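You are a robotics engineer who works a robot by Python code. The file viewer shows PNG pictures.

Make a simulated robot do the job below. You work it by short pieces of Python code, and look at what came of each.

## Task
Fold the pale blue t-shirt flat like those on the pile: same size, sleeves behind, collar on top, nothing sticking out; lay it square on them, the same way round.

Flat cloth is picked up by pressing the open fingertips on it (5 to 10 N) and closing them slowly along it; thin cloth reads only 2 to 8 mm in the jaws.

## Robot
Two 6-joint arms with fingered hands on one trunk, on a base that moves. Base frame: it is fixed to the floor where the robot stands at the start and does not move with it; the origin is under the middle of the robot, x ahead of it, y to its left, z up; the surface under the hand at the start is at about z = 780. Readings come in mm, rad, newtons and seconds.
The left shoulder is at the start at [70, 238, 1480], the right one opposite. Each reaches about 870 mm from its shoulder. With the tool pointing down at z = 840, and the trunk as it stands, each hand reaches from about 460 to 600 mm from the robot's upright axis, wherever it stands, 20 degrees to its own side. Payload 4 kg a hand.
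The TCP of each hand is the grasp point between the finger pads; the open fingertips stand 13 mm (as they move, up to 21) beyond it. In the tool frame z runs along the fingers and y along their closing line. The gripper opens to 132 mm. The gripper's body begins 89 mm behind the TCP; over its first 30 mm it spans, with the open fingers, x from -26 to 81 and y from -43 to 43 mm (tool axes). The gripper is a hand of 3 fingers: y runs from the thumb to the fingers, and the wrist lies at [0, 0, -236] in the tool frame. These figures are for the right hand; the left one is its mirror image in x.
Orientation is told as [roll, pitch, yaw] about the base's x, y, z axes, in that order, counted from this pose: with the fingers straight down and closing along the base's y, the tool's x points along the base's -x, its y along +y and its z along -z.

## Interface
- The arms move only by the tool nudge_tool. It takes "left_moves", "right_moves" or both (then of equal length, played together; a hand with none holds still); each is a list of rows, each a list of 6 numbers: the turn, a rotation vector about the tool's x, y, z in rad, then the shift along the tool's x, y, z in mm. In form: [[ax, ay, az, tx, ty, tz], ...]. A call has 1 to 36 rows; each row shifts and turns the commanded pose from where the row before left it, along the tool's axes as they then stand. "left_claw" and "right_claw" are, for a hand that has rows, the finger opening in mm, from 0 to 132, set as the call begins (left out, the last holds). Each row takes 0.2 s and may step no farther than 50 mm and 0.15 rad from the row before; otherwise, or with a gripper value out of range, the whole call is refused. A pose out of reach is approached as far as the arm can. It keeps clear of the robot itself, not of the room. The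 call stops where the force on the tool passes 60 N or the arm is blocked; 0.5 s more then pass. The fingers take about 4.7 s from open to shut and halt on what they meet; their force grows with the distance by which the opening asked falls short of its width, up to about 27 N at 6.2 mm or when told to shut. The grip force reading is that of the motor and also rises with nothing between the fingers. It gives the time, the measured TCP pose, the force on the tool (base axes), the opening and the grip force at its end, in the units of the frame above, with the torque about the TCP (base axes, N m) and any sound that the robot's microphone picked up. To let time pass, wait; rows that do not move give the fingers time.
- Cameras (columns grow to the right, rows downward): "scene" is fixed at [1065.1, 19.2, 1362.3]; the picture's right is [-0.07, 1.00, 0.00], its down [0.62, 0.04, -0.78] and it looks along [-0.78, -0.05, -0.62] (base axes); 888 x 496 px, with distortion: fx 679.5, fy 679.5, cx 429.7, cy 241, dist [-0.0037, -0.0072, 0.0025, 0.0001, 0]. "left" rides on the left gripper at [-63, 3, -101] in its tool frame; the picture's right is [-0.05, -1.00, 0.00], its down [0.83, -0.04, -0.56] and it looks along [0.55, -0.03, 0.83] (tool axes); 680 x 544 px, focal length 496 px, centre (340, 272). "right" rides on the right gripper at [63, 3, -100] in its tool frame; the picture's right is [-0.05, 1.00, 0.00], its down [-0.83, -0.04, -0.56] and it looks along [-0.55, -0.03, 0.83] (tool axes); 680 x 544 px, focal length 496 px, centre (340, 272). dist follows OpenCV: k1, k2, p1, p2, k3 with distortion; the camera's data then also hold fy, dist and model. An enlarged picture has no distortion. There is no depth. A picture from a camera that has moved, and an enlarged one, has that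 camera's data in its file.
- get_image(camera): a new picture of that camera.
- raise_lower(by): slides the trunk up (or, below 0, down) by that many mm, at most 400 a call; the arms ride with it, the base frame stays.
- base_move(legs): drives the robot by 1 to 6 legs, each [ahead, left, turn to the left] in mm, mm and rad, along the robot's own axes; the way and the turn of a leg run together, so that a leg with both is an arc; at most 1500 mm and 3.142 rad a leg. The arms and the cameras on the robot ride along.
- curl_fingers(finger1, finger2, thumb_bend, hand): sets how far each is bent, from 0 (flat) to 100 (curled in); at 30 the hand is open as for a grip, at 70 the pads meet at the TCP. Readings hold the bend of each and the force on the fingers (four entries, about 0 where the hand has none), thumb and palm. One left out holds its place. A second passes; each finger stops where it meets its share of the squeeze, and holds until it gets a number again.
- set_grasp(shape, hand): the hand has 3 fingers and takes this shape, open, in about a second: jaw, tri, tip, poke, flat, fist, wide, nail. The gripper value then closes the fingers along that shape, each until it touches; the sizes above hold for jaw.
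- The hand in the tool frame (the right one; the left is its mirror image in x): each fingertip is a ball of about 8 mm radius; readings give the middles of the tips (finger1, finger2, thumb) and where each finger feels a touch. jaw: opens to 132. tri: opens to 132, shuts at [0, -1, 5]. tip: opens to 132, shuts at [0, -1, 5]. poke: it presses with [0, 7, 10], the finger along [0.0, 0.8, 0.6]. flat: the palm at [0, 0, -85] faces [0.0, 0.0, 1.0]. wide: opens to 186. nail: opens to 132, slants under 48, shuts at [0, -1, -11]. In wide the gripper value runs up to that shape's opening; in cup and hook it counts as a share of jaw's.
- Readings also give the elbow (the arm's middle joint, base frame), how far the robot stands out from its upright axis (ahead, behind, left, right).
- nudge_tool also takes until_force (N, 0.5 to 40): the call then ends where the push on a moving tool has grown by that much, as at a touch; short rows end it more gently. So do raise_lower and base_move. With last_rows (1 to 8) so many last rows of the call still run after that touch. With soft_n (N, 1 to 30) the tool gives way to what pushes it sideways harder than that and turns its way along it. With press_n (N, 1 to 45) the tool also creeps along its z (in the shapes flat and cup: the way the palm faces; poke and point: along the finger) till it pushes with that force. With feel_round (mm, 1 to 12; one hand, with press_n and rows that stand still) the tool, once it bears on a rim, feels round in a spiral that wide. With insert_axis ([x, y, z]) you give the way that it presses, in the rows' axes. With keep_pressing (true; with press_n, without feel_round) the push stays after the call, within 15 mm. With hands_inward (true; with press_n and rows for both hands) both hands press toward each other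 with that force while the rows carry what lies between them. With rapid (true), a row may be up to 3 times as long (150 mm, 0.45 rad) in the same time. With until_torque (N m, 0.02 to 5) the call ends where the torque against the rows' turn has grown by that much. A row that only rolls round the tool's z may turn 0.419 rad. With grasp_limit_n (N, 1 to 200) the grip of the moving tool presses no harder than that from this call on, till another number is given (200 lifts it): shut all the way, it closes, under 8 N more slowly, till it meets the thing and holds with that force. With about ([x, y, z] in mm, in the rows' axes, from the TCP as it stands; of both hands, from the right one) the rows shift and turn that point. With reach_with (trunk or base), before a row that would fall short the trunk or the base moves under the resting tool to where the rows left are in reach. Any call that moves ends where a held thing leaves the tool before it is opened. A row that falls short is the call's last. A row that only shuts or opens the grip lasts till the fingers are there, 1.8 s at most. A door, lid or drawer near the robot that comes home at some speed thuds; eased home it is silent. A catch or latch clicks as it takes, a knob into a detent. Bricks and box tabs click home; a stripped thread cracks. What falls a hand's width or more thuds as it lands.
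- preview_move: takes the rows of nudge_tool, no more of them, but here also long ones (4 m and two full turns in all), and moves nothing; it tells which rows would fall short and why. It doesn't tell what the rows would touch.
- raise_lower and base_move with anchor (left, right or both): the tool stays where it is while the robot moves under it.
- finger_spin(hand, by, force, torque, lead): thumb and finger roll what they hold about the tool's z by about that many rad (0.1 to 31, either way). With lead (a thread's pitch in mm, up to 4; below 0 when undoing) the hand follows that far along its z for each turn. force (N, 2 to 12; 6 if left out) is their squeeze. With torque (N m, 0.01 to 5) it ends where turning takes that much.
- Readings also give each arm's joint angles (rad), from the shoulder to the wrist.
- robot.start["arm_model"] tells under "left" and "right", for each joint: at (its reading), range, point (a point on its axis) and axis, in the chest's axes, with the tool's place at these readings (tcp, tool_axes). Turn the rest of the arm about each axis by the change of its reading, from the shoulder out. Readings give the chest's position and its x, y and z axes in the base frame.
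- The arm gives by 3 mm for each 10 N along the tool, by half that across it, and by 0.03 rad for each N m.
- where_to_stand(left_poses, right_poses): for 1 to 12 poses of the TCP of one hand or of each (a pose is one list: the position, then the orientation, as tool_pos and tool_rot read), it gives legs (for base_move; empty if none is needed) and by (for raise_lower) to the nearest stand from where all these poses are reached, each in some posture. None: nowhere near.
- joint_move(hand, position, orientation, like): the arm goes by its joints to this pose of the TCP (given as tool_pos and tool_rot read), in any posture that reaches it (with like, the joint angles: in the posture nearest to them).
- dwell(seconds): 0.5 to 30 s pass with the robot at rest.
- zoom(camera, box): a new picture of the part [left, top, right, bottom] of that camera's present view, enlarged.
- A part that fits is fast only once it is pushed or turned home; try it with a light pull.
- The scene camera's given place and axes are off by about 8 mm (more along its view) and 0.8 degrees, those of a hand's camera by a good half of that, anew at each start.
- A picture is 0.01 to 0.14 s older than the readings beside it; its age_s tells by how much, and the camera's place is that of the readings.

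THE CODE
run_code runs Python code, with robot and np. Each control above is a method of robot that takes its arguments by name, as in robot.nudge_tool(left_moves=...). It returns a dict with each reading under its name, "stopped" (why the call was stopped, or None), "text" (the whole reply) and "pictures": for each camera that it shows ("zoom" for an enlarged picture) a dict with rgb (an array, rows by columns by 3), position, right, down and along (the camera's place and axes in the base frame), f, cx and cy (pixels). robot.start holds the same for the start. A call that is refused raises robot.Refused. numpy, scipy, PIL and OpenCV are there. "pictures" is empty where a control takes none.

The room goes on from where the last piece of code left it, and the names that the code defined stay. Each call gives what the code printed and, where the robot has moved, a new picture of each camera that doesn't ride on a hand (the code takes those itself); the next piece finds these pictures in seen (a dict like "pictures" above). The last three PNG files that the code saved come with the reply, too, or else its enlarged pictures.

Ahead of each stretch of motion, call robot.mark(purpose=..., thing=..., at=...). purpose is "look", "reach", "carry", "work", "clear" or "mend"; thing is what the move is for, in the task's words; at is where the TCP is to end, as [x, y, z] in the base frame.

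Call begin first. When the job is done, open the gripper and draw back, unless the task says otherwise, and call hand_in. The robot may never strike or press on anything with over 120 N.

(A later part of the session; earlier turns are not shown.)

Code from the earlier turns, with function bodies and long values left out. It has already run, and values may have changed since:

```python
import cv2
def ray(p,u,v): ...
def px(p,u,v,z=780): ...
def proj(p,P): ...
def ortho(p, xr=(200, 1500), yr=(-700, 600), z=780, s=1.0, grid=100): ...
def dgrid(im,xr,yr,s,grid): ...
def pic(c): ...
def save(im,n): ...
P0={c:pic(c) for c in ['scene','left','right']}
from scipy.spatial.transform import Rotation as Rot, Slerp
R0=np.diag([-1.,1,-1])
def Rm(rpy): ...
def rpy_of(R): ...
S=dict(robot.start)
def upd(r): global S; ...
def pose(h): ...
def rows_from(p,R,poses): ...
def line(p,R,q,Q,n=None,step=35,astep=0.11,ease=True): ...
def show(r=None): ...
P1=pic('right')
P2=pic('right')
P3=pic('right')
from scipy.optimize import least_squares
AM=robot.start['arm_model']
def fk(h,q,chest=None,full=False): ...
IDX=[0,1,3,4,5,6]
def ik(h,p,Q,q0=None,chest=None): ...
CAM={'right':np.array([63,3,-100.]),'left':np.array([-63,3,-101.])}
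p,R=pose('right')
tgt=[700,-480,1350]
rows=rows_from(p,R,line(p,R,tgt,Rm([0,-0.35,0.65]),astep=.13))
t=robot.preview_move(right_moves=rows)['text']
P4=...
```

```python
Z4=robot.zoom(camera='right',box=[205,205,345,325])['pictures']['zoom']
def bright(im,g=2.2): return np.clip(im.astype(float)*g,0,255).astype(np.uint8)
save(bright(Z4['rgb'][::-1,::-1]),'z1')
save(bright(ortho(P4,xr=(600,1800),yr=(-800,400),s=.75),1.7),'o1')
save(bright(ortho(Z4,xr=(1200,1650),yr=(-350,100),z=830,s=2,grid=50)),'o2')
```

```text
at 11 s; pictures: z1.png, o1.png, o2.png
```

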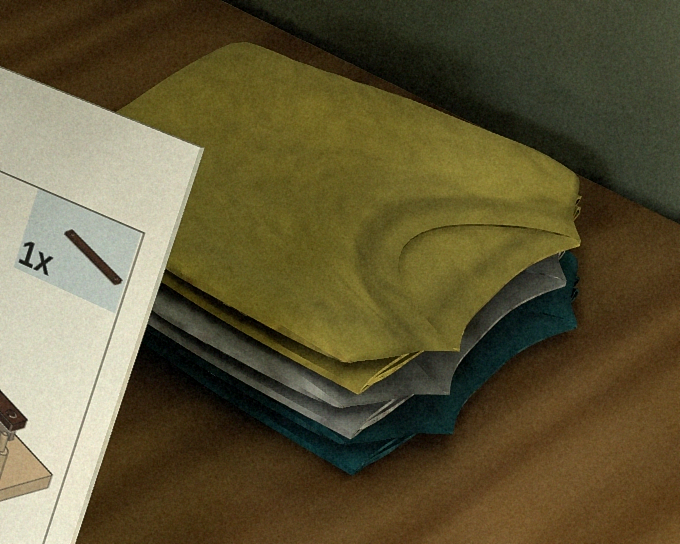

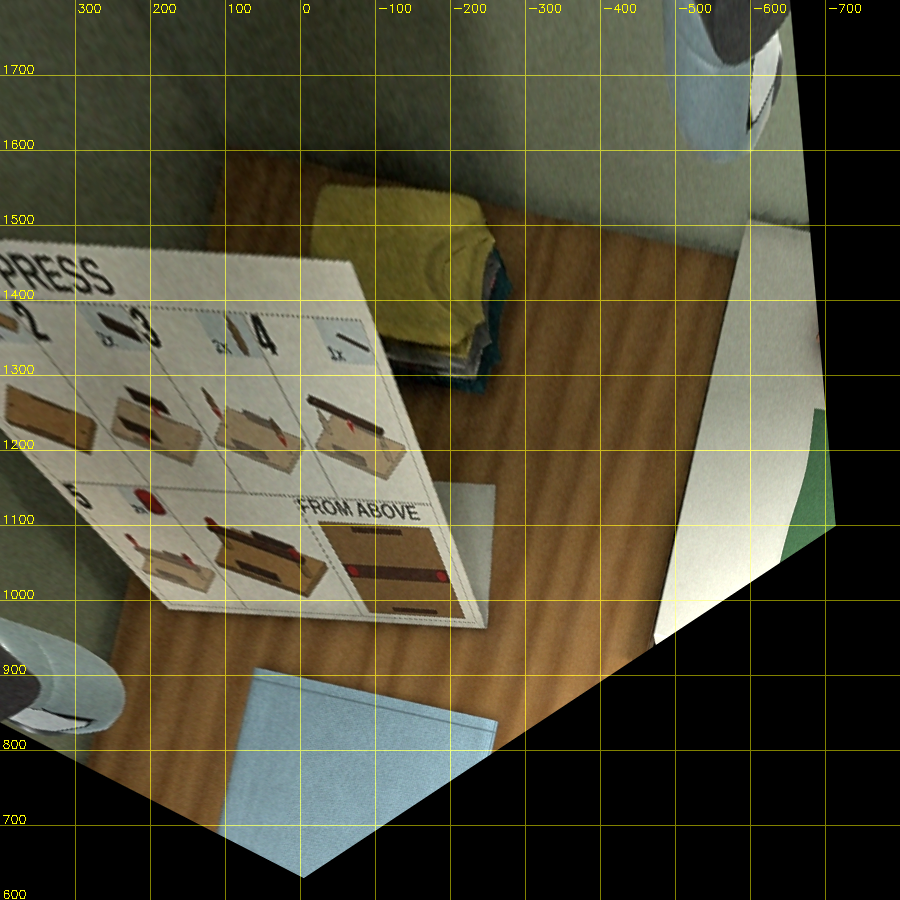

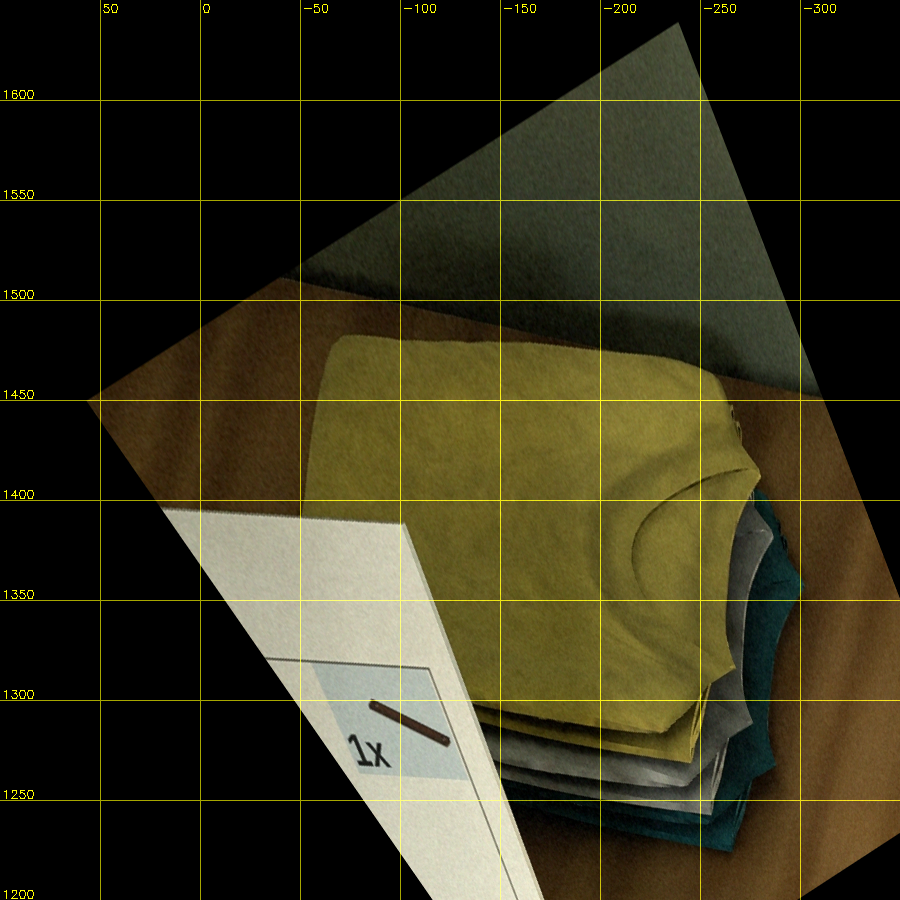

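```python
z=robot.zoom(camera='right',box=[215,215,295,279])['pictures']['zoom']; save(bright(z['rgb'][::-1,::-1],2.6),'z1')
z=robot.zoom(camera='scene',box=[520,385,670,480])['pictures']['zoom']; save(bright(z['rgb'],1.6),'z2')
z=robot.zoom(camera='left',box=[280,110,580,350])['pictures']['zoom']; save(bright(z['rgb'],1.6),'z3')
def tri(obs):
    A=np.zeros((3,3));b=np.zeros(3)
    for p,u,v in obs:
        d=ray(p,u,v);d/=np.linalg.norm(d);M=np.eye(3)-np.outer(d,d);A+=M;b+=M@np.array(p['position'])
    X=np.linalg.solve(A,b)
    return X,[float(np.hypot(*(np.array(proj(p,X))-[u,v]))) for p,u,v in obs]
fl=lambda u,v:(679-u,543-v)
print('card TR',tri([(P1,307,397),(P4,*fl(375,251))]))
print('card BR',tri([(P1,303,144),(P4,*fl(313,443)),(P0['right'],329,452)]))
print('hem R',tri([(P1,272,58),(P4,*fl(265,520)),(P0['right'],306,379)]))
print('hem L',tri([(P1,583,97),(P4,*fl(148,380))]))
print('armpit R',tri([(P0['scene'],244,375),(P0['right'],349,131)]))
print('cuff R low',tri([(P0['scene'],208,377),(P0['right'],298,145)]))
print('collar L',tri([(P0['scene'],478,301),(P0['left'],533,134)]))
print('white corner',tri([(P1,100,146),(P4,*fl(449,537)),(P2,*fl(250,385))]))
print('white far corner',tri([(P1,165,333),(P4,*fl(631,322)),(P2,*fl(141,238))]))
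for z in (200,250,300): print(z,[px(P0['left'],*a,z=z).round() for a in [(322,250),(522,250),(420,157),(400,338)]])
```

```text
card TR (array([1109.16262894, -261.24955581, 1046.24710445]), [0.30487240686938366, 0.19296916388205568])
card BR (array([ 962.32711483, -251.76861426,  781.47284835]), [0.4900503391270522, 1.5736500324624028, 2.454232174256778])
hem R (array([ 835.80879665, -267.53774034,  785.65587113]), [1.944111404243274, 0.3605199768131504, 1.8700937369784223])
hem L (array([908.10301796,  53.44400429, 785.90132559]), [1.3469468843518286, 0.9135799027704364])
armpit R (array([ 582.36461014, -215.6760752 ,  781.61991157]), [2.512134827758015, 3.634857663438314])
cuff R low (array([ 589.95080453, -253.87039063,  783.83030469]), [1.9854503002424337, 2.77411775333732])
collar L (array([428.17747113,  35.56200777, 766.80287556]), [3.027778042791146, 4.918294481195808])
white corner (array([ 930.27894737, -477.95872604,  812.1432608 ]), [10.110615047209235, 3.148949275551991, 9.055681491012127])
white far corner (array([1448.7553405 , -593.59142162,  823.75412896]), [2.0406484569890213, 0.29523898800223186, 2.233338451317739])
200 [array([-34., 198., 200.]), array([ -11., -248.,  200.]), array([193.,  10., 200.]), array([-284.,   -7.,  200.])]
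250 [array([ -3., 198., 250.]), array([  19., -225.,  250.]), array([212.,  20., 250.]), array([-240.,    3.,  250.])]
300 [array([ 27., 197., 300.]), array([  48., -202.,  300.]), array([230.,  29., 300.]), array([-196.,   14.,  300.])]
at 11 s; pictures: z1.png, z2.png, z3.png
```

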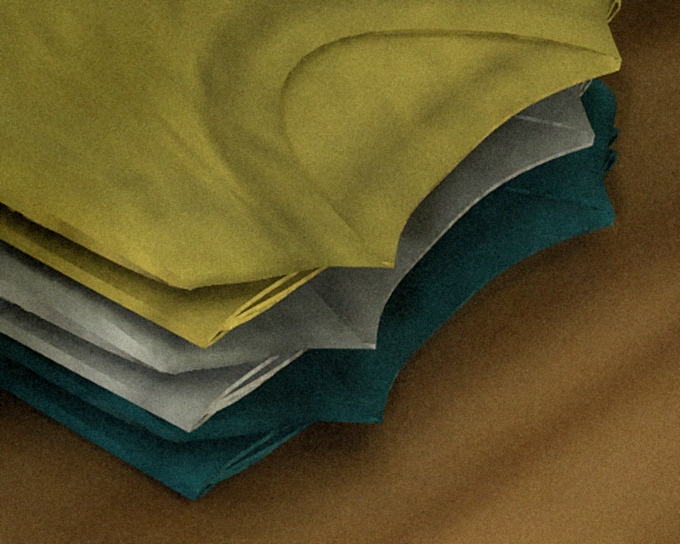

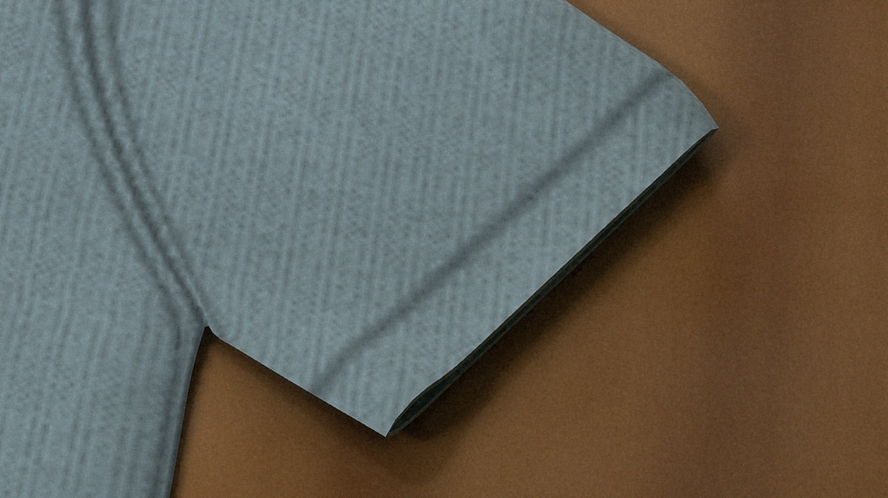

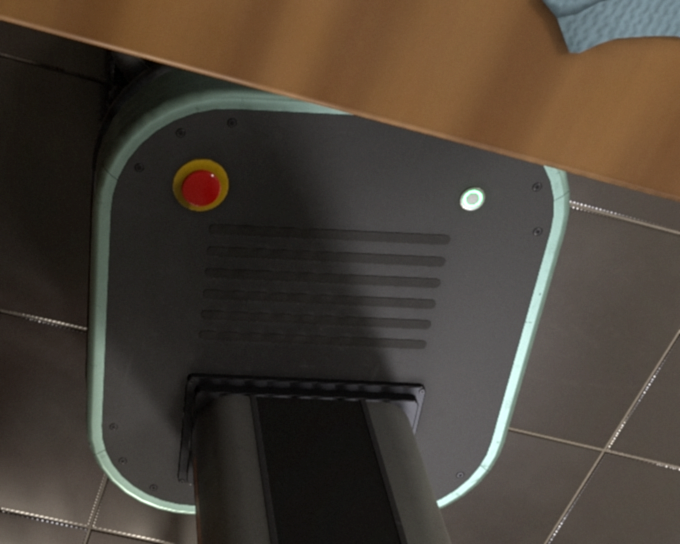

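```python
a=px(P0['right'],107,0);b=px(P0['right'],152,540); print('right edge',a,b,np.degrees(np.arctan2(*(b-a)[1::-1])))
print('corner',px(P0['scene'],214,231),px(P0['scene'],736,329),px(P0['left'],111,72),px(P0['left'],679,222))
TH=np.radians(-12.2); C0=np.array([327.,-335.])
U=np.array([np.cos(TH),np.sin(TH),0]);V=np.array([-np.sin(TH),np.cos(TH),0]);Zv=np.array([0,0,1.])
RT=np.stack([U,V,Zv],1)
def W(u,v,z): return np.array([C0[0],C0[1],0])+u*U+v*V+z*Zv
def T(P): return RT.T@(np.asarray(P,float)-np.array([C0[0],C0[1],0]))
def tortho(p,ur=(-20,620),vr=(0,720),z=784,s=1.3,grid=50,g=1.5):
    us=np.arange(ur[1],ur[0],-1/s); vs=np.arange(vr[1],vr[0],-1/s)
    A,B=np.meshgrid(us,vs,indexing='ij')
    Pw=np.array([C0[0],C0[1],z])+A[...,None]*U+B[...,None]*V
    u,v=proj(p,Pw)
    im=bright(cv2.remap(p['rgb'],u.astype(np.float32),v.astype(np.float32),cv2.INTER_LINEAR),g)
    return dgrid(im,ur,vr,s,grid) if grid else im
save(tortho(P0['scene']),'o1'); save(tortho(P0['right']),'o2')
sc=P0['scene']
for n,uv in dict(cuffRtop=(205,312),cuffRlow=(208,377),armpitR=(244,375),shR=(320,293),neckR=(396,285),neckL=(478,301),shL=(542,337),cuffLtop=(646,406),cuffLlow=(585,468),armpitL=(548,446),neckmid=(437,301)).items():
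    print(n,T(px(sc,*uv,z=784)).round())
print('hem',T([835.8,-267.5,785]),T([908.1,53.4,785]),T(px(P0['right'],306,379,784)),T(px(P0['right'],349,131,784)),T(px(P0['left'],533,134,784)),T(px(P0['left'],661,169,784)))
print('card',T([1109,-261,1046]),T([962,-252,781]),T(px(P1,655,142)),T(px(P4,*fl(382,366))),'white',T([930,-478,815]))
save(tortho(Z4,ur=(850,1150),vr=(240,540),z=830,s=3,g=2.2,grid=20),'o3')
```

```text
right edge [ 487.29206369 -366.48573916  780.        ] [1141.44723553 -512.56527508  780.        ] -12.58819819647805
corner [ 326.98053309 -334.87725435  780.        ] [473.18975757 344.55696909 780.        ] [458.28729784 345.43618797 780.        ] [ 362.54619662 -104.8102373   780.        ]
cuffRtop [151.  76. 784.]
cuffRlow [241. 133. 784.]
armpitR [227. 170. 784.]
shR [ 82. 197. 784.]
neckR [ 41. 284. 784.]
neckL [ 41. 390. 784.]
shL [ 80. 476. 784.]
cuffLtop [149. 595. 784.]
cuffLlow [241. 541. 784.]
armpitL [226. 504. 784.]
neckmid [ 55. 342. 784.]
hem [483.04478325 173.4976293  785.        ] [485.89782523 502.42917256 785.        ] [482.84123537 172.16636067 784.        ] [222.13809778 172.67909634 784.        ] [ 22.84556949 387.62337288 784.        ] [ 23.81711701 278.75031086 784.        ]
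card [ 748.70119439  237.58476701 1046.        ] [603.11913477 215.31676497 781.        ] [544.76084069 639.80946029 780.        ] [792.00323273 249.67561222 780.        ] white [619.60123015 -12.34162062 815.        ]
at 11 s; pictures: o1.png, o2.png, o3.png
```

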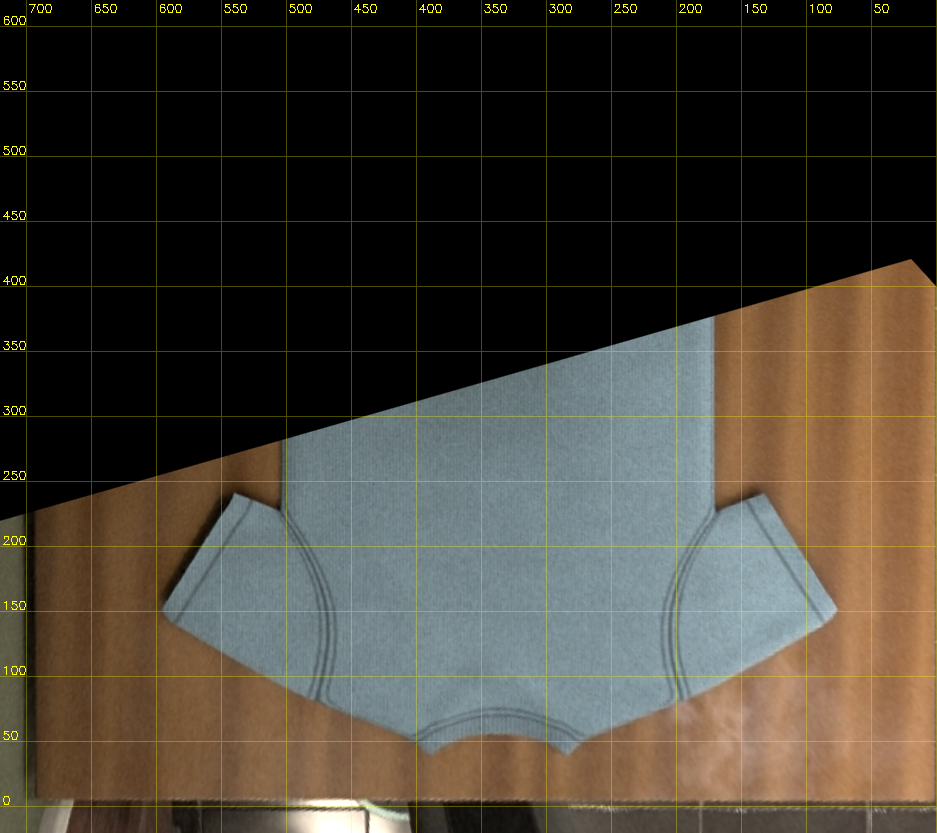

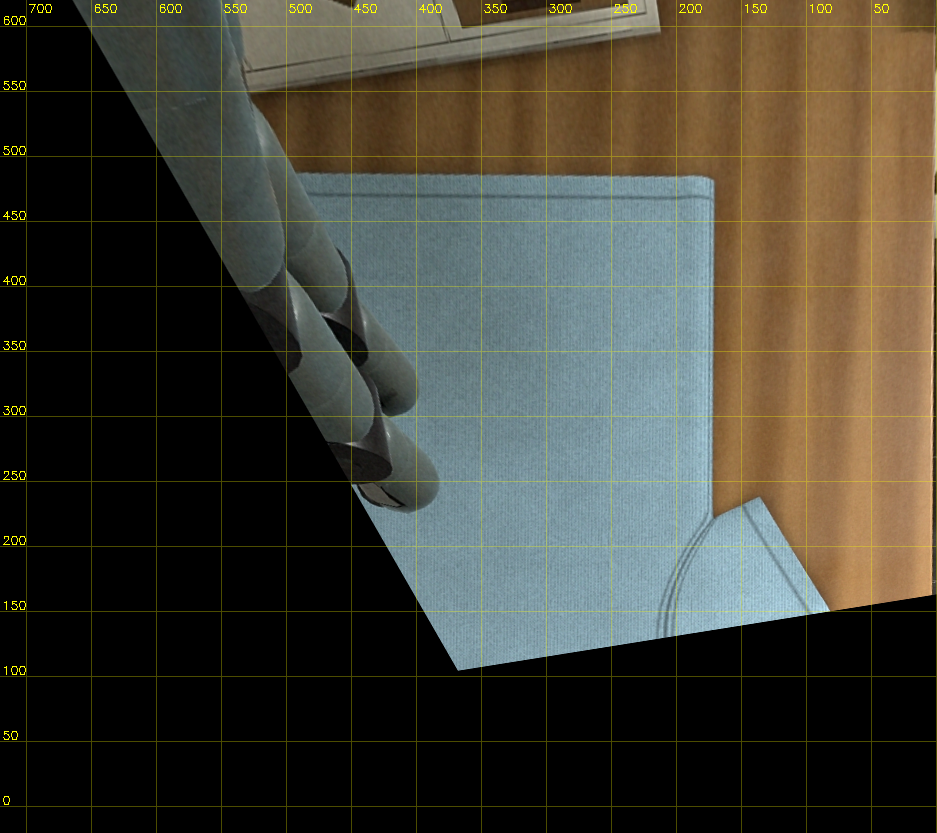

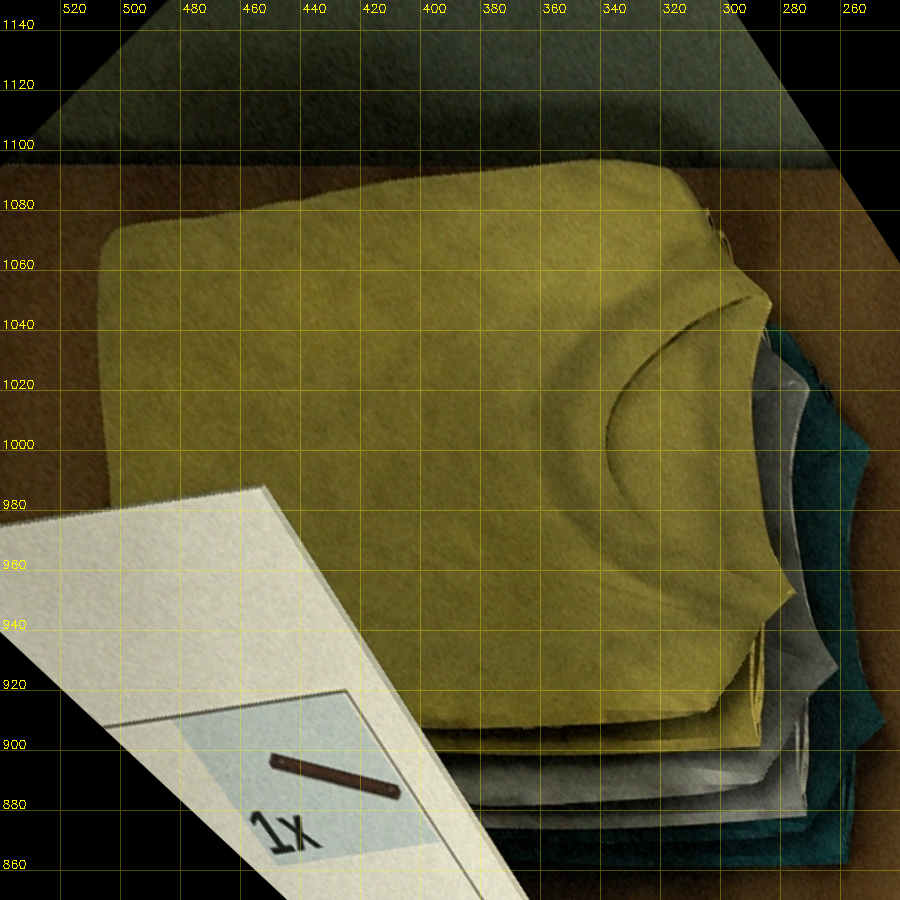

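```python
def chest_at(u,v,hd,z):
    a=TH+np.radians(hd); C=Rot.from_euler('z',a).as_matrix()
    c=W(u,v,z)+C@np.array([5,3,0.])
    return c,C
def RH(ydeg,tilt=(0,0,0)):
    # fingers down, tool y (thumb->fingers) at ydeg from +u; then turned by rotvec tilt (deg, table axes)
    R=Rot.from_euler('z',TH+np.radians(ydeg-90)).as_matrix()@R0
    return Rot.from_rotvec(RT@np.radians(np.array(tilt,float))).as_matrix()@R
QN={'left':[.5,-.1,0,1.3,0,-1.5,0],'right':[.5,-.1,0,1.3,0,-1.5,0]}
def test(ch,items):
    out=[]
    for h,p,R in items:
        q,e,mg=ik(h,p,R,QN[h],ch); out.append((round(e,0),round(mg,2)))
    return out
# tilt about -u: wrist goes toward +v
near=[('left',W(160,115,800),RH(76)),('left',W(160,250,915),RH(76,(-15,0,0))),('left',W(160,385,810),RH(76,(-35,0,0))),
      ('right',W(462,193,800),RH(135)),('right',W(462,305,810),RH(135,(-45,0,0)))]
far=[('left',W(160,560,800),RH(104)),('left',W(160,425,915),RH(104,(25,0,0))),('left',W(160,292,810),RH(104,(55,0,0))),
      ('right',W(462,483,800),RH(45)),('right',W(462,371,810),RH(45,(55,0,0)))]
print(RT.T@RH(76,(-35,0,0))[:,2])
for v in (-220,-170,-120,-70):
  for z in (1400,1330,1260):
    ch=chest_at(310,v,90,z); print(v,z,'near',test(ch,near),'far',test(ch,far))
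print('cabinets',T(px(sc,0,250,0)),T(px(sc,300,8,0)),'stove',T(px(P3,*fl(530,462),0)),'white leg',T(px(P2,*fl(532,515),0)))
```

```text
[ 7.47001006e-18 -5.73576436e-01 -8.19152044e-01]
-220 1400 near [(np.float64(0.0), np.float64(0.09)), (np.float64(0.0), np.float64(0.01)), (np.float64(94.0), np.float64(0.15)), (np.float64(0.0), np.float64(0.18)), (np.float64(76.0), np.float64(0.15))] far [(np.float64(121.0), np.float64(0.15)), (np.float64(0.0), np.float64(0.2)), (np.float64(0.0), np.float64(0.18)), (np.float64(70.0), np.float64(0.15)), (np.float64(0.0), np.float64(0.23))]
-220 1330 near [(np.float64(1.0), np.float64(0.0)), (np.float64(41.0), np.float64(0.0)), (np.float64(72.0), np.float64(0.15)), (np.float64(0.0), np.float64(0.12)), (np.float64(52.0), np.float64(0.15))] far [(np.float64(95.0), np.float64(0.15)), (np.float64(0.0), np.float64(0.17)), (np.float64(0.0), np.float64(0.11)), (np.float64(44.0), np.float64(0.15)), (np.float64(0.0), np.float64(0.18))]
-220 1260 near [(np.float64(15.0), np.float64(0.0)), (np.float64(76.0), np.float64(0.0)), (np.float64(55.0), np.float64(0.15)), (np.float64(0.0), np.float64(0.06)), (np.float64(32.0), np.float64(0.1))] far [(np.float64(76.0), np.float64(0.15)), (np.float64(0.0), np.float64(0.15)), (np.float64(0.0), np.float64(0.01)), (np.float64(25.0), np.float64(0.15)), (np.float64(0.0), np.float64(0.13))]
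-170 1400 near [(np.float64(0.0), np.float64(0.05)), (np.float64(8.0), np.float64(0.0)), (np.float64(66.0), np.float64(0.15)), (np.float64(0.0), np.float64(0.14)), (np.float64(50.0), np.float64(0.15))] far [(np.float64(88.0), np.float64(0.15)), (np.float64(0.0), np.float64(0.16)), (np.float64(0.0), np.float64(0.15)), (np.float64(38.0), np.float64(0.15)), (np.float64(0.0), np.float64(0.21))]
-170 1330 near [(np.float64(10.0), np.float64(0.0)), (np.float64(44.0), np.float64(0.0)), (np.float64(44.0), np.float64(0.15)), (np.float64(0.0), np.float64(0.07)), (np.float64(25.0), np.float64(0.15))] far [(np.float64(62.0), np.float64(0.15)), (np.float64(0.0), np.float64(0.12)), (np.float64(0.0), np.float64(0.07)), (np.float64(13.0), np.float64(0.15)), (np.float64(0.0), np.float64(0.15))]
-170 1260 near [(np.float64(24.0), np.float64(0.0)), (np.float64(85.0), np.float64(0.0)), (np.float64(25.0), np.float64(0.15)), (np.float64(4.0), np.float64(0.0)), (np.float64(3.0), np.float64(0.03))] far [(np.float64(43.0), np.float64(0.15)), (np.float64(0.0), np.float64(0.09)), (np.float64(8.0), np.float64(0.0)), (np.float64(0.0), np.float64(0.26)), (np.float64(0.0), np.float64(0.08))]
-120 1400 near [(np.float64(0.0), np.float64(0.01)), (np.float64(10.0), np.float64(0.0)), (np.float64(40.0), np.float64(0.15)), (np.float64(0.0), np.float64(0.1)), (np.float64(24.0), np.float64(0.15))] far [(np.float64(56.0), np.float64(0.15)), (np.float64(0.0), np.float64(0.11)), (np.float64(0.0), np.float64(0.13)), (np.float64(8.0), np.float64(0.15)), (np.float64(0.0), np.float64(0.19))]
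-120 1330 near [(np.float64(17.0), np.float64(0.0)), (np.float64(48.0), np.float64(0.0)), (np.float64(15.0), np.float64(0.15)), (np.float64(0.0), np.float64(0.0)), (np.float64(0.0), np.float64(0.04))] far [(np.float64(30.0), np.float64(0.15)), (np.float64(0.0), np.float64(0.05)), (np.float64(0.0), np.float64(0.03)), (np.float64(0.0), np.float64(0.26)), (np.float64(0.0), np.float64(0.12))]
-120 1260 near [(np.float64(31.0), np.float64(0.0)), (np.float64(92.0), np.float64(0.0)), (np.float64(0.0), np.float64(0.0)), (np.float64(14.0), np.float64(0.0)), (np.float64(25.0), np.float64(0.0))] far [(np.float64(11.0), np.float64(0.15)), (np.float64(0.0), np.float64(0.0)), (np.float64(14.0), np.float64(0.0)), (np.float64(0.0), np.float64(0.24)), (np.float64(0.0), np.float64(0.02))]
-70 1400 near [(np.float64(5.0), np.float64(0.0)), (np.float64(6.0), np.float64(0.0)), (np.float64(14.0), np.float64(0.15)), (np.float64(0.0), np.float64(0.06)), (np.float64(0.0), np.float64(0.2))] far [(np.float64(25.0), np.float64(0.15)), (np.float64(0.0), np.float64(0.05)), (np.float64(0.0), np.float64(0.12)), (np.float64(0.0), np.float64(0.25)), (np.float64(0.0), np.float64(0.17))]
-70 1330 near [(np.float64(23.0), np.float64(0.0)), (np.float64(52.0), np.float64(0.0)), (np.float64(0.0), np.float64(0.05)), (np.float64(8.0), np.float64(0.0)), (np.float64(26.0), np.float64(0.0))] far [(np.float64(0.0), np.float64(0.26)), (np.float64(5.0), np.float64(0.0)), (np.float64(0.0), np.float64(0.0)), (np.float64(0.0), np.float64(0.23)), (np.float64(0.0), np.float64(0.08))]
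-70 1260 near [(np.float64(37.0), np.float64(0.0)), (np.float64(95.0), np.float64(0.0)), (np.float64(33.0), np.float64(0.0)), (np.float64(22.0), np.float64(0.0)), (np.float64(54.0), np.float64(0.0))] far [(np.float64(0.0), np.float64(0.24)), (np.float64(14.0), np.float64(0.0)), (np.float64(19.0), np.float64(0.0)), (np.float64(0.0), np.float64(0.21)), (np.float64(6.0), np.float64(0.0))]
cabinets [ -590.7245014  -1280.66400789     0.        ] [-2881.72455765 -1285.99852979     0.        ] stove [   44.20280149 -1272.13410416     0.        ] white leg [ 646.65814059 -753.5168006     0.        ]
at 11 s; pictures: none, as the robot has not moved
```

```python
import time
def test(ch,items):
    out=[]
    for h,p,R in items:
        q,e,mg=ik(h,p,R,QN[h],ch); out.append(f'{e:.0f}/{mg:.2f}')
    return ' '.join(out)
near=[('left',W(160,115,800),RH(76)),('left',W(160,180,890),RH(76,(5,0,0))),('left',W(160,250,910),RH(76,(-5,0,0))),('left',W(160,385,810),RH(76,(-20,0,0))),('left',W(160,385,810),RH(76,(-30,0,0))),
      ('right',W(462,193,800),RH(135)),('right',W(462,250,850),RH(135,(-15,0,0))),('right',W(462,305,810),RH(135,(-35,0,0))),('right',W(462,305,810),RH(135,(-45,0,0)))]
far=[('left',W(160,560,800),RH(104)),('left',W(160,425,915),RH(104,(25,0,0))),('left',W(160,292,810),RH(104,(55,0,0))),
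      ('right',W(462,483,800),RH(45)),('right',W(462,425,850),RH(45,(25,0,0))),('right',W(462,371,810),RH(45,(55,0,0)))]
for u in (330,):
 for v in (-90,-60,-30):
  for z in (1460,1420,1380,1340):
    ch=chest_at(u,v,90,z); print(u,v,z,'near',test(ch,near),'| far',test(ch,far))
print('column',[px(P0['left'],*a,z=300).round() for a in [(365,280),(467,283),(358,322)]])
```

```text
330 -90 1460 near 0/0.15 0/0.05 0/0.13 8/0.15 34/0.15 0/0.09 0/0.13 11/0.15 37/0.15 | far 62/0.15 0/0.19 0/0.23 20/0.15 0/0.15 0/0.18
330 -90 1420 near 0/0.10 3/0.00 0/0.09 0/0.28 17/0.15 0/0.04 0/0.10 0/0.23 20/0.15 | far 44/0.15 0/0.16 0/0.20 1/0.15 0/0.12 0/0.14
330 -90 1380 near 0/0.03 12/0.00 0/0.04 0/0.27 2/0.15 5/0.00 0/0.05 0/0.08 3/0.15 | far 27/0.15 0/0.13 0/0.16 0/0.22 0/0.09 0/0.10
330 -90 1340 near 6/0.00 19/0.00 11/0.00 0/0.12 0/0.13 15/0.00 4/0.00 17/0.00 6/0.00 | far 13/0.15 0/0.10 0/0.11 0/0.21 0/0.04 0/0.04
330 -60 1460 near 0/0.14 0/0.02 0/0.10 0/0.28 19/0.15 0/0.08 0/0.11 0/0.24 24/0.15 | far 44/0.15 0/0.17 0/0.23 3/0.15 0/0.13 0/0.17
330 -60 1420 near 0/0.09 7/0.00 0/0.05 0/0.27 2/0.15 0/0.01 0/0.07 0/0.18 6/0.15 | far 25/0.15 0/0.13 0/0.19 0/0.22 0/0.10 0/0.13
330 -60 1380 near 0/0.01 15/0.00 2/0.00 0/0.20 0/0.19 9/0.00 0/0.02 0/0.02 0/0.04 | far 9/0.15 0/0.09 0/0.15 0/0.21 0/0.05 0/0.08
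330 -60 1340 near 9/0.00 22/0.00 14/0.00 0/0.07 0/0.03 20/0.00 8/0.00 30/0.00 23/0.00 | far 0/0.29 0/0.05 0/0.10 0/0.19 0/0.00 0/0.02
330 -30 1460 near 0/0.14 0/0.00 0/0.07 0/0.27 5/0.15 0/0.06 0/0.09 0/0.22 11/0.15 | far 26/0.15 0/0.14 0/0.22 0/0.23 0/0.11 0/0.16
330 -30 1420 near 0/0.07 10/0.00 0/0.01 0/0.26 0/0.28 2/0.00 0/0.03 0/0.13 0/0.16 | far 8/0.15 0/0.10 0/0.19 0/0.21 0/0.07 0/0.12
330 -30 1380 near 1/0.00 18/0.00 7/0.00 0/0.16 0/0.11 13/0.00 4/0.00 5/0.00 9/0.00 | far 0/0.28 0/0.05 0/0.15 0/0.19 0/0.01 0/0.07
330 -30 1340 near 11/0.00 25/0.00 17/0.00 0/0.03 10/0.00 24/0.00 14/0.00 36/0.00 39/0.00 | far 0/0.27 1/0.00 0/0.09 0/0.17 7/0.00 0/0.00
column [array([-41., 106., 300.]), array([ -38., -108.,  300.]), array([-154.,  112.,  300.])]
at 11 s; pictures: none, as the robot has not moved
```

```python
def go(h,tgt,R,purpose,thing,claw=None,**kw):
    p,Q=pose(h); rows=rows_from(p,Q,line(p,Q,tgt,R,**kw))
    t=robot.preview_move(**{h+'_moves':rows})['text']
    if not t.startswith('every row'): print(t); return None
    robot.mark(purpose=purpose,thing=thing,at=[float(x) for x in tgt])
    a={h+'_moves':rows}
    if claw is not None: a[h+'_claw']=claw
    return upd(robot.nudge_tool(**a))
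r=go('right',[470,-470,1190],Rm([0,-0.25,-0.75]),'look','the pile',astep=.13); show()
P5=pic('right'); save(bright(P5['rgb'][::-1,::-1],1.6),'r1'); save(tortho(P5,ur=(-100,900),vr=(-700,300),z=0,s=.8,grid=100,g=2),'o1')
```

```text
left [480.6, 183.5, 1046.4] [0.0, 0.003, 0.002] F [-0.1, -0.1, 0.4] w 131.8 g 0.0 q [0.255, -0.18, 0.0, 1.738, -0.19, -1.991, 1.539]
right [468.7, -467.7, 1190.3] [0.004, -0.251, -0.756] F [-0.2, 0.0, -0.4] w 131.8 g 0.2 q [0.202, 0.974, 0.0, 1.96, 0.846, -1.85, -0.546]
t 14.1 stopped None base [-1.1, -3.5, -0.0] trunk [-926.0, 14.0]
at 14 s; pictures: scene, r1.png, o1.png
```

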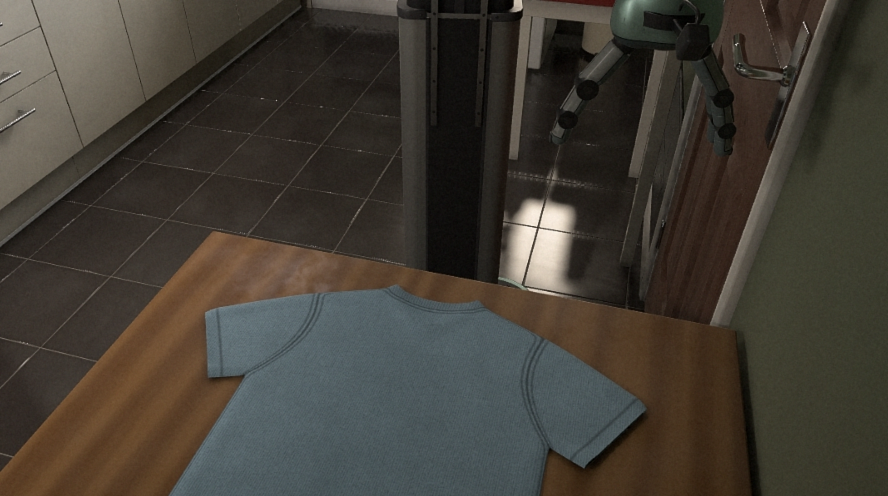

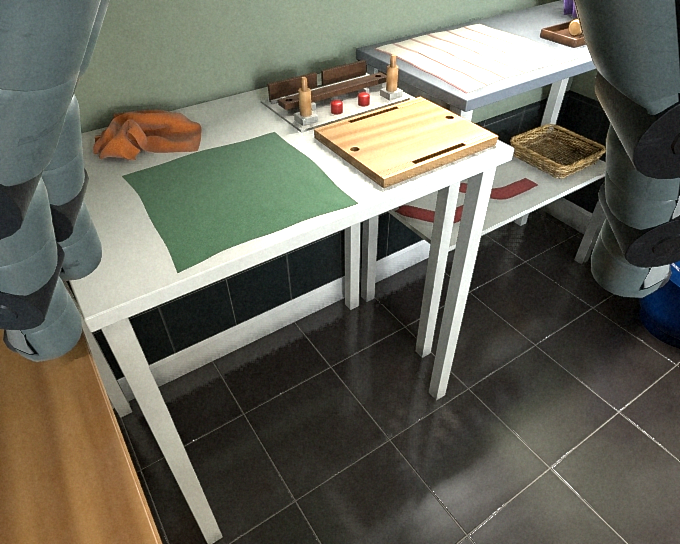

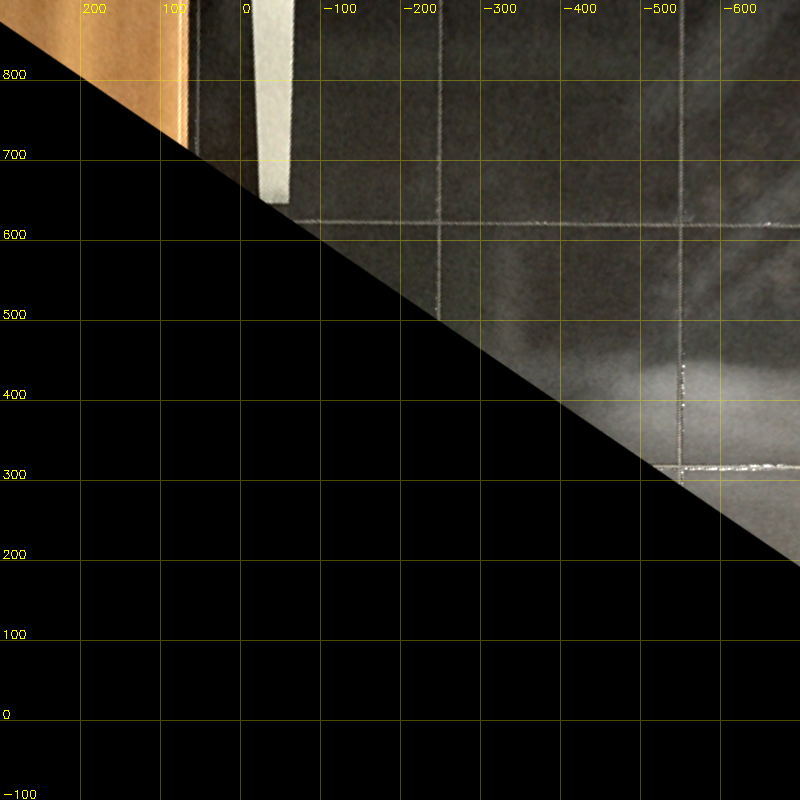

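```python
def base_T():
    x,y,h=S['robot x, y, heading']; t=T([x,y,0])
    C=np.array(S['chest axes']); h=np.arctan2(C[0][1],C[0][0])
    return t[0],t[1],np.degrees(h-TH)
def legs_to(wps,start=None):
    u,v,h=base_T() if start is None else start
    legs=[]
    for (u2,v2,h2) in wps:
        a=np.radians(h); d=np.radians(h2-h)
        dl=np.array([[np.cos(a),np.sin(a)],[-np.sin(a),np.cos(a)]])@np.array([u2-u,v2-v])
        if abs(d)>1e-4:
            M=np.array([[np.sin(d),-(1-np.cos(d))],[1-np.cos(d),np.sin(d)]])/d
            dl=np.linalg.solve(M,dl)
        legs.append([float(dl[0]),float(dl[1]),float(d)]); u,v,h=u2,v2,h2
    return legs
print(base_T()); L=legs_to([(60,-560,90)]); print(L)
robot.mark(purpose='reach',thing='the pale blue t-shirt',at=[float(x) for x in W(160,115,800)])
r=upd(robot.base_move(legs=L)); show(); print(base_T())
P6=pic('right'); save(bright(P6['rgb'][::-1,::-1],1.8),'r1'); P6l=pic('left'); save(P6l['rgb'],'l1')
```

```text
(np.float64(-390.74432494022943), np.float64(254.67770323882777), np.float64(12.2))
[[-379.4535391817429, -932.3728694688921, 1.3578661580515883]]
left [191.8, -381.6, 1045.9] [0.0, 0.003, 1.351] F [-0.1, -0.2, 0.1] w 131.8 g 0.0 q [0.255, -0.178, 0.0, 1.738, -0.188, -1.991, 1.539]
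right [823.8, -535.9, 1191.0] [0.002, -0.251, 0.595] F [-0.1, 0.0, 0.1] w 131.8 g 0.0 q [0.206, 0.969, 0.0, 1.96, 0.841, -1.855, -0.548]
t 19.5 stopped None base [267.1, -889.0, 1.352] trunk [-926.0, 14.0]
(np.float64(58.52672516854819), np.float64(-554.1467607421749), np.float64(89.49096862081097))
at 20 s; pictures: scene, r1.png, l1.png
```

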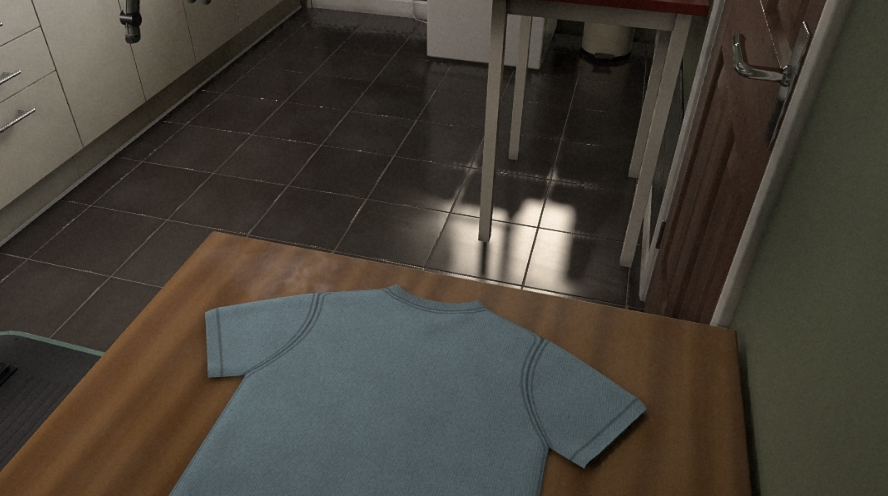

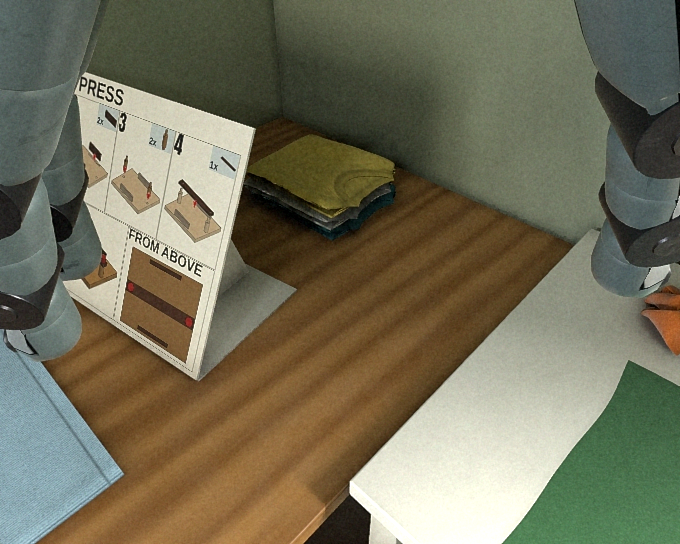

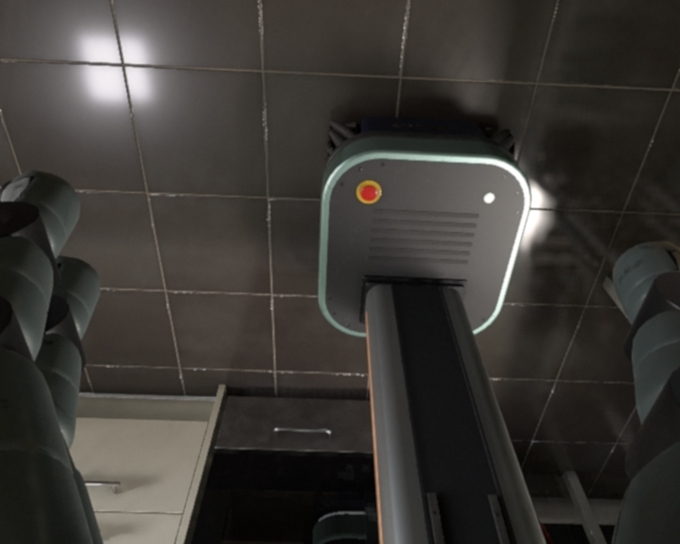

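```python
Z6=robot.zoom(camera='right',box=[270,295,450,439])['pictures']['zoom']
save(bright(Z6['rgb'][::-1,::-1],2.4),'z1')
z=robot.zoom(camera='right',box=[270,0,450,100])['pictures']['zoom']; save(bright(z['rgb'][::-1,::-1],3),'z2')
print(T(P6['position']))
print('wheels',[ (T(px(P6l,*a,z=80))-[58,-554,0]).round() for a in [(328,125),(514,135),(420,117)]],'red leg',T(px(sc,485,240,0)))
save(tortho(Z6,ur=(850,1150),vr=(240,540),z=835,s=3,g=2.2,grid=20),'o3')
```

```text
[ 466.47363654 -151.13582107 1273.7       ]
wheels [array([-194.,  209.,   80.]), array([213., 204.,  80.]), array([  2., 234.,  80.])] red leg [-1065.03838022   197.07801007     0.        ]
at 20 s; pictures: z1.png, z2.png, o3.png
```

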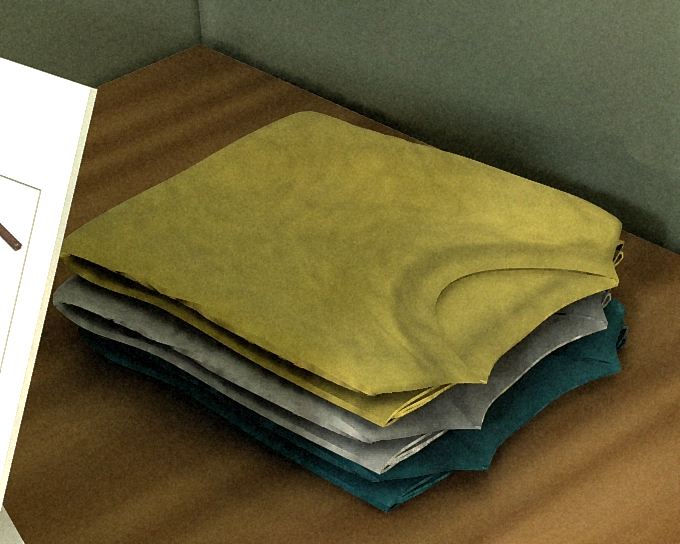

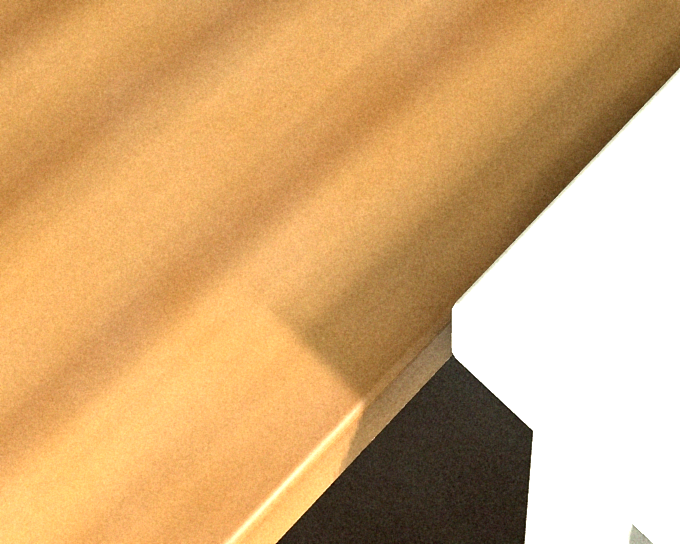

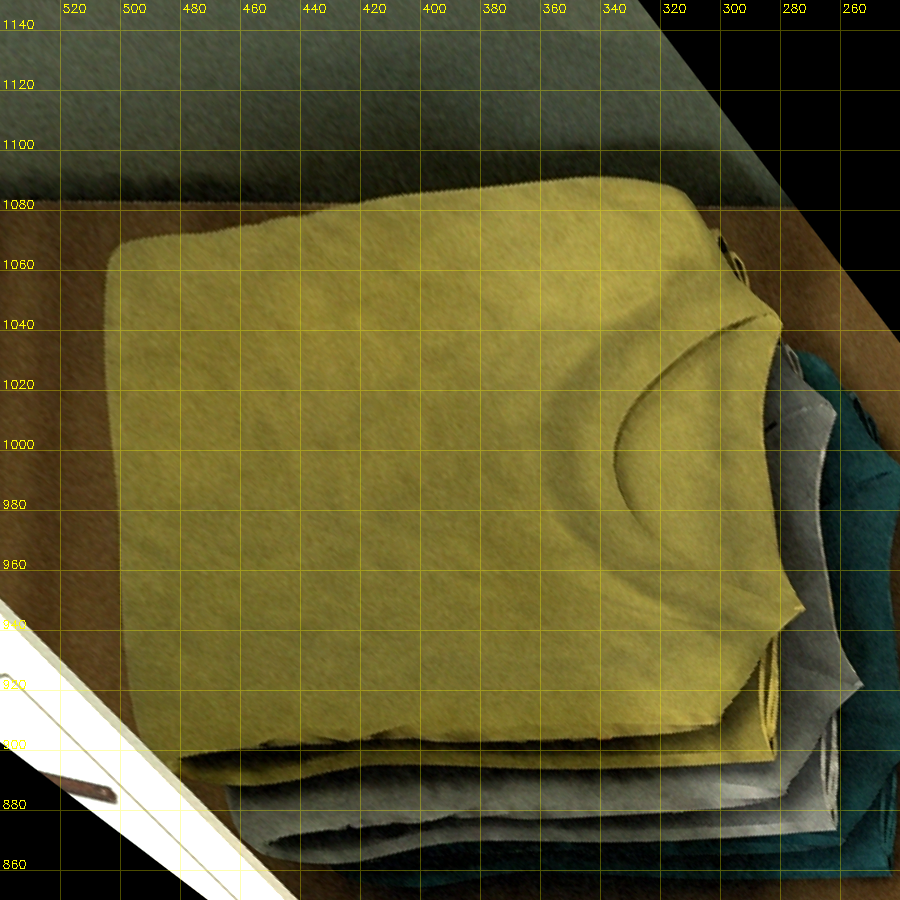

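```python
robot.mark(purpose='reach',thing='the pale blue t-shirt',at=[float(x) for x in W(160,115,800)])
r=upd(robot.raise_lower(by=-40))
L=legs_to([(332,-330,90),(332,-40,90)]); print(L)
r=upd(robot.base_move(legs=L)); show(); print(base_T(),S['chest position'])
P7=pic('right'); save(bright(P7['rgb'][::-1,::-1],1.8),'r1'); P7l=pic('left'); save(P7l['rgb'],'l1')
save(tortho(P7,ur=(850,1150),vr=(240,540),z=835,s=3,g=2.2,grid=20),'o3')
```

```text
[[225.33852557970607, -272.37813840791074, 0.008884273562816234], [290.0, 1.7757378587636622e-14, 0.0]]
left [564.1, 60.5, 1006.6] [0.0, 0.004, 1.361] F [0.0, -0.4, 0.2] w 131.8 g 0.0 q [0.253, -0.178, 0.0, 1.742, -0.188, -1.993, 1.539]
right [1198.4, -86.6, 1150.9] [0.003, -0.251, 0.606] F [-0.2, 0.0, -0.2] w 131.8 g 0.1 q [0.206, 0.969, 0.0, 1.96, 0.843, -1.855, -0.548]
t 25.3 stopped None base [642.6, -451.4, 1.36] trunk [-886.0, 54.0]
(np.float64(333.0706625440991), np.float64(-47.077104333580884), np.float64(90.12485078631249)) [645.8, -444.7, 1439.6]
at 25 s; pictures: scene, r1.png, l1.png, o3.png
```

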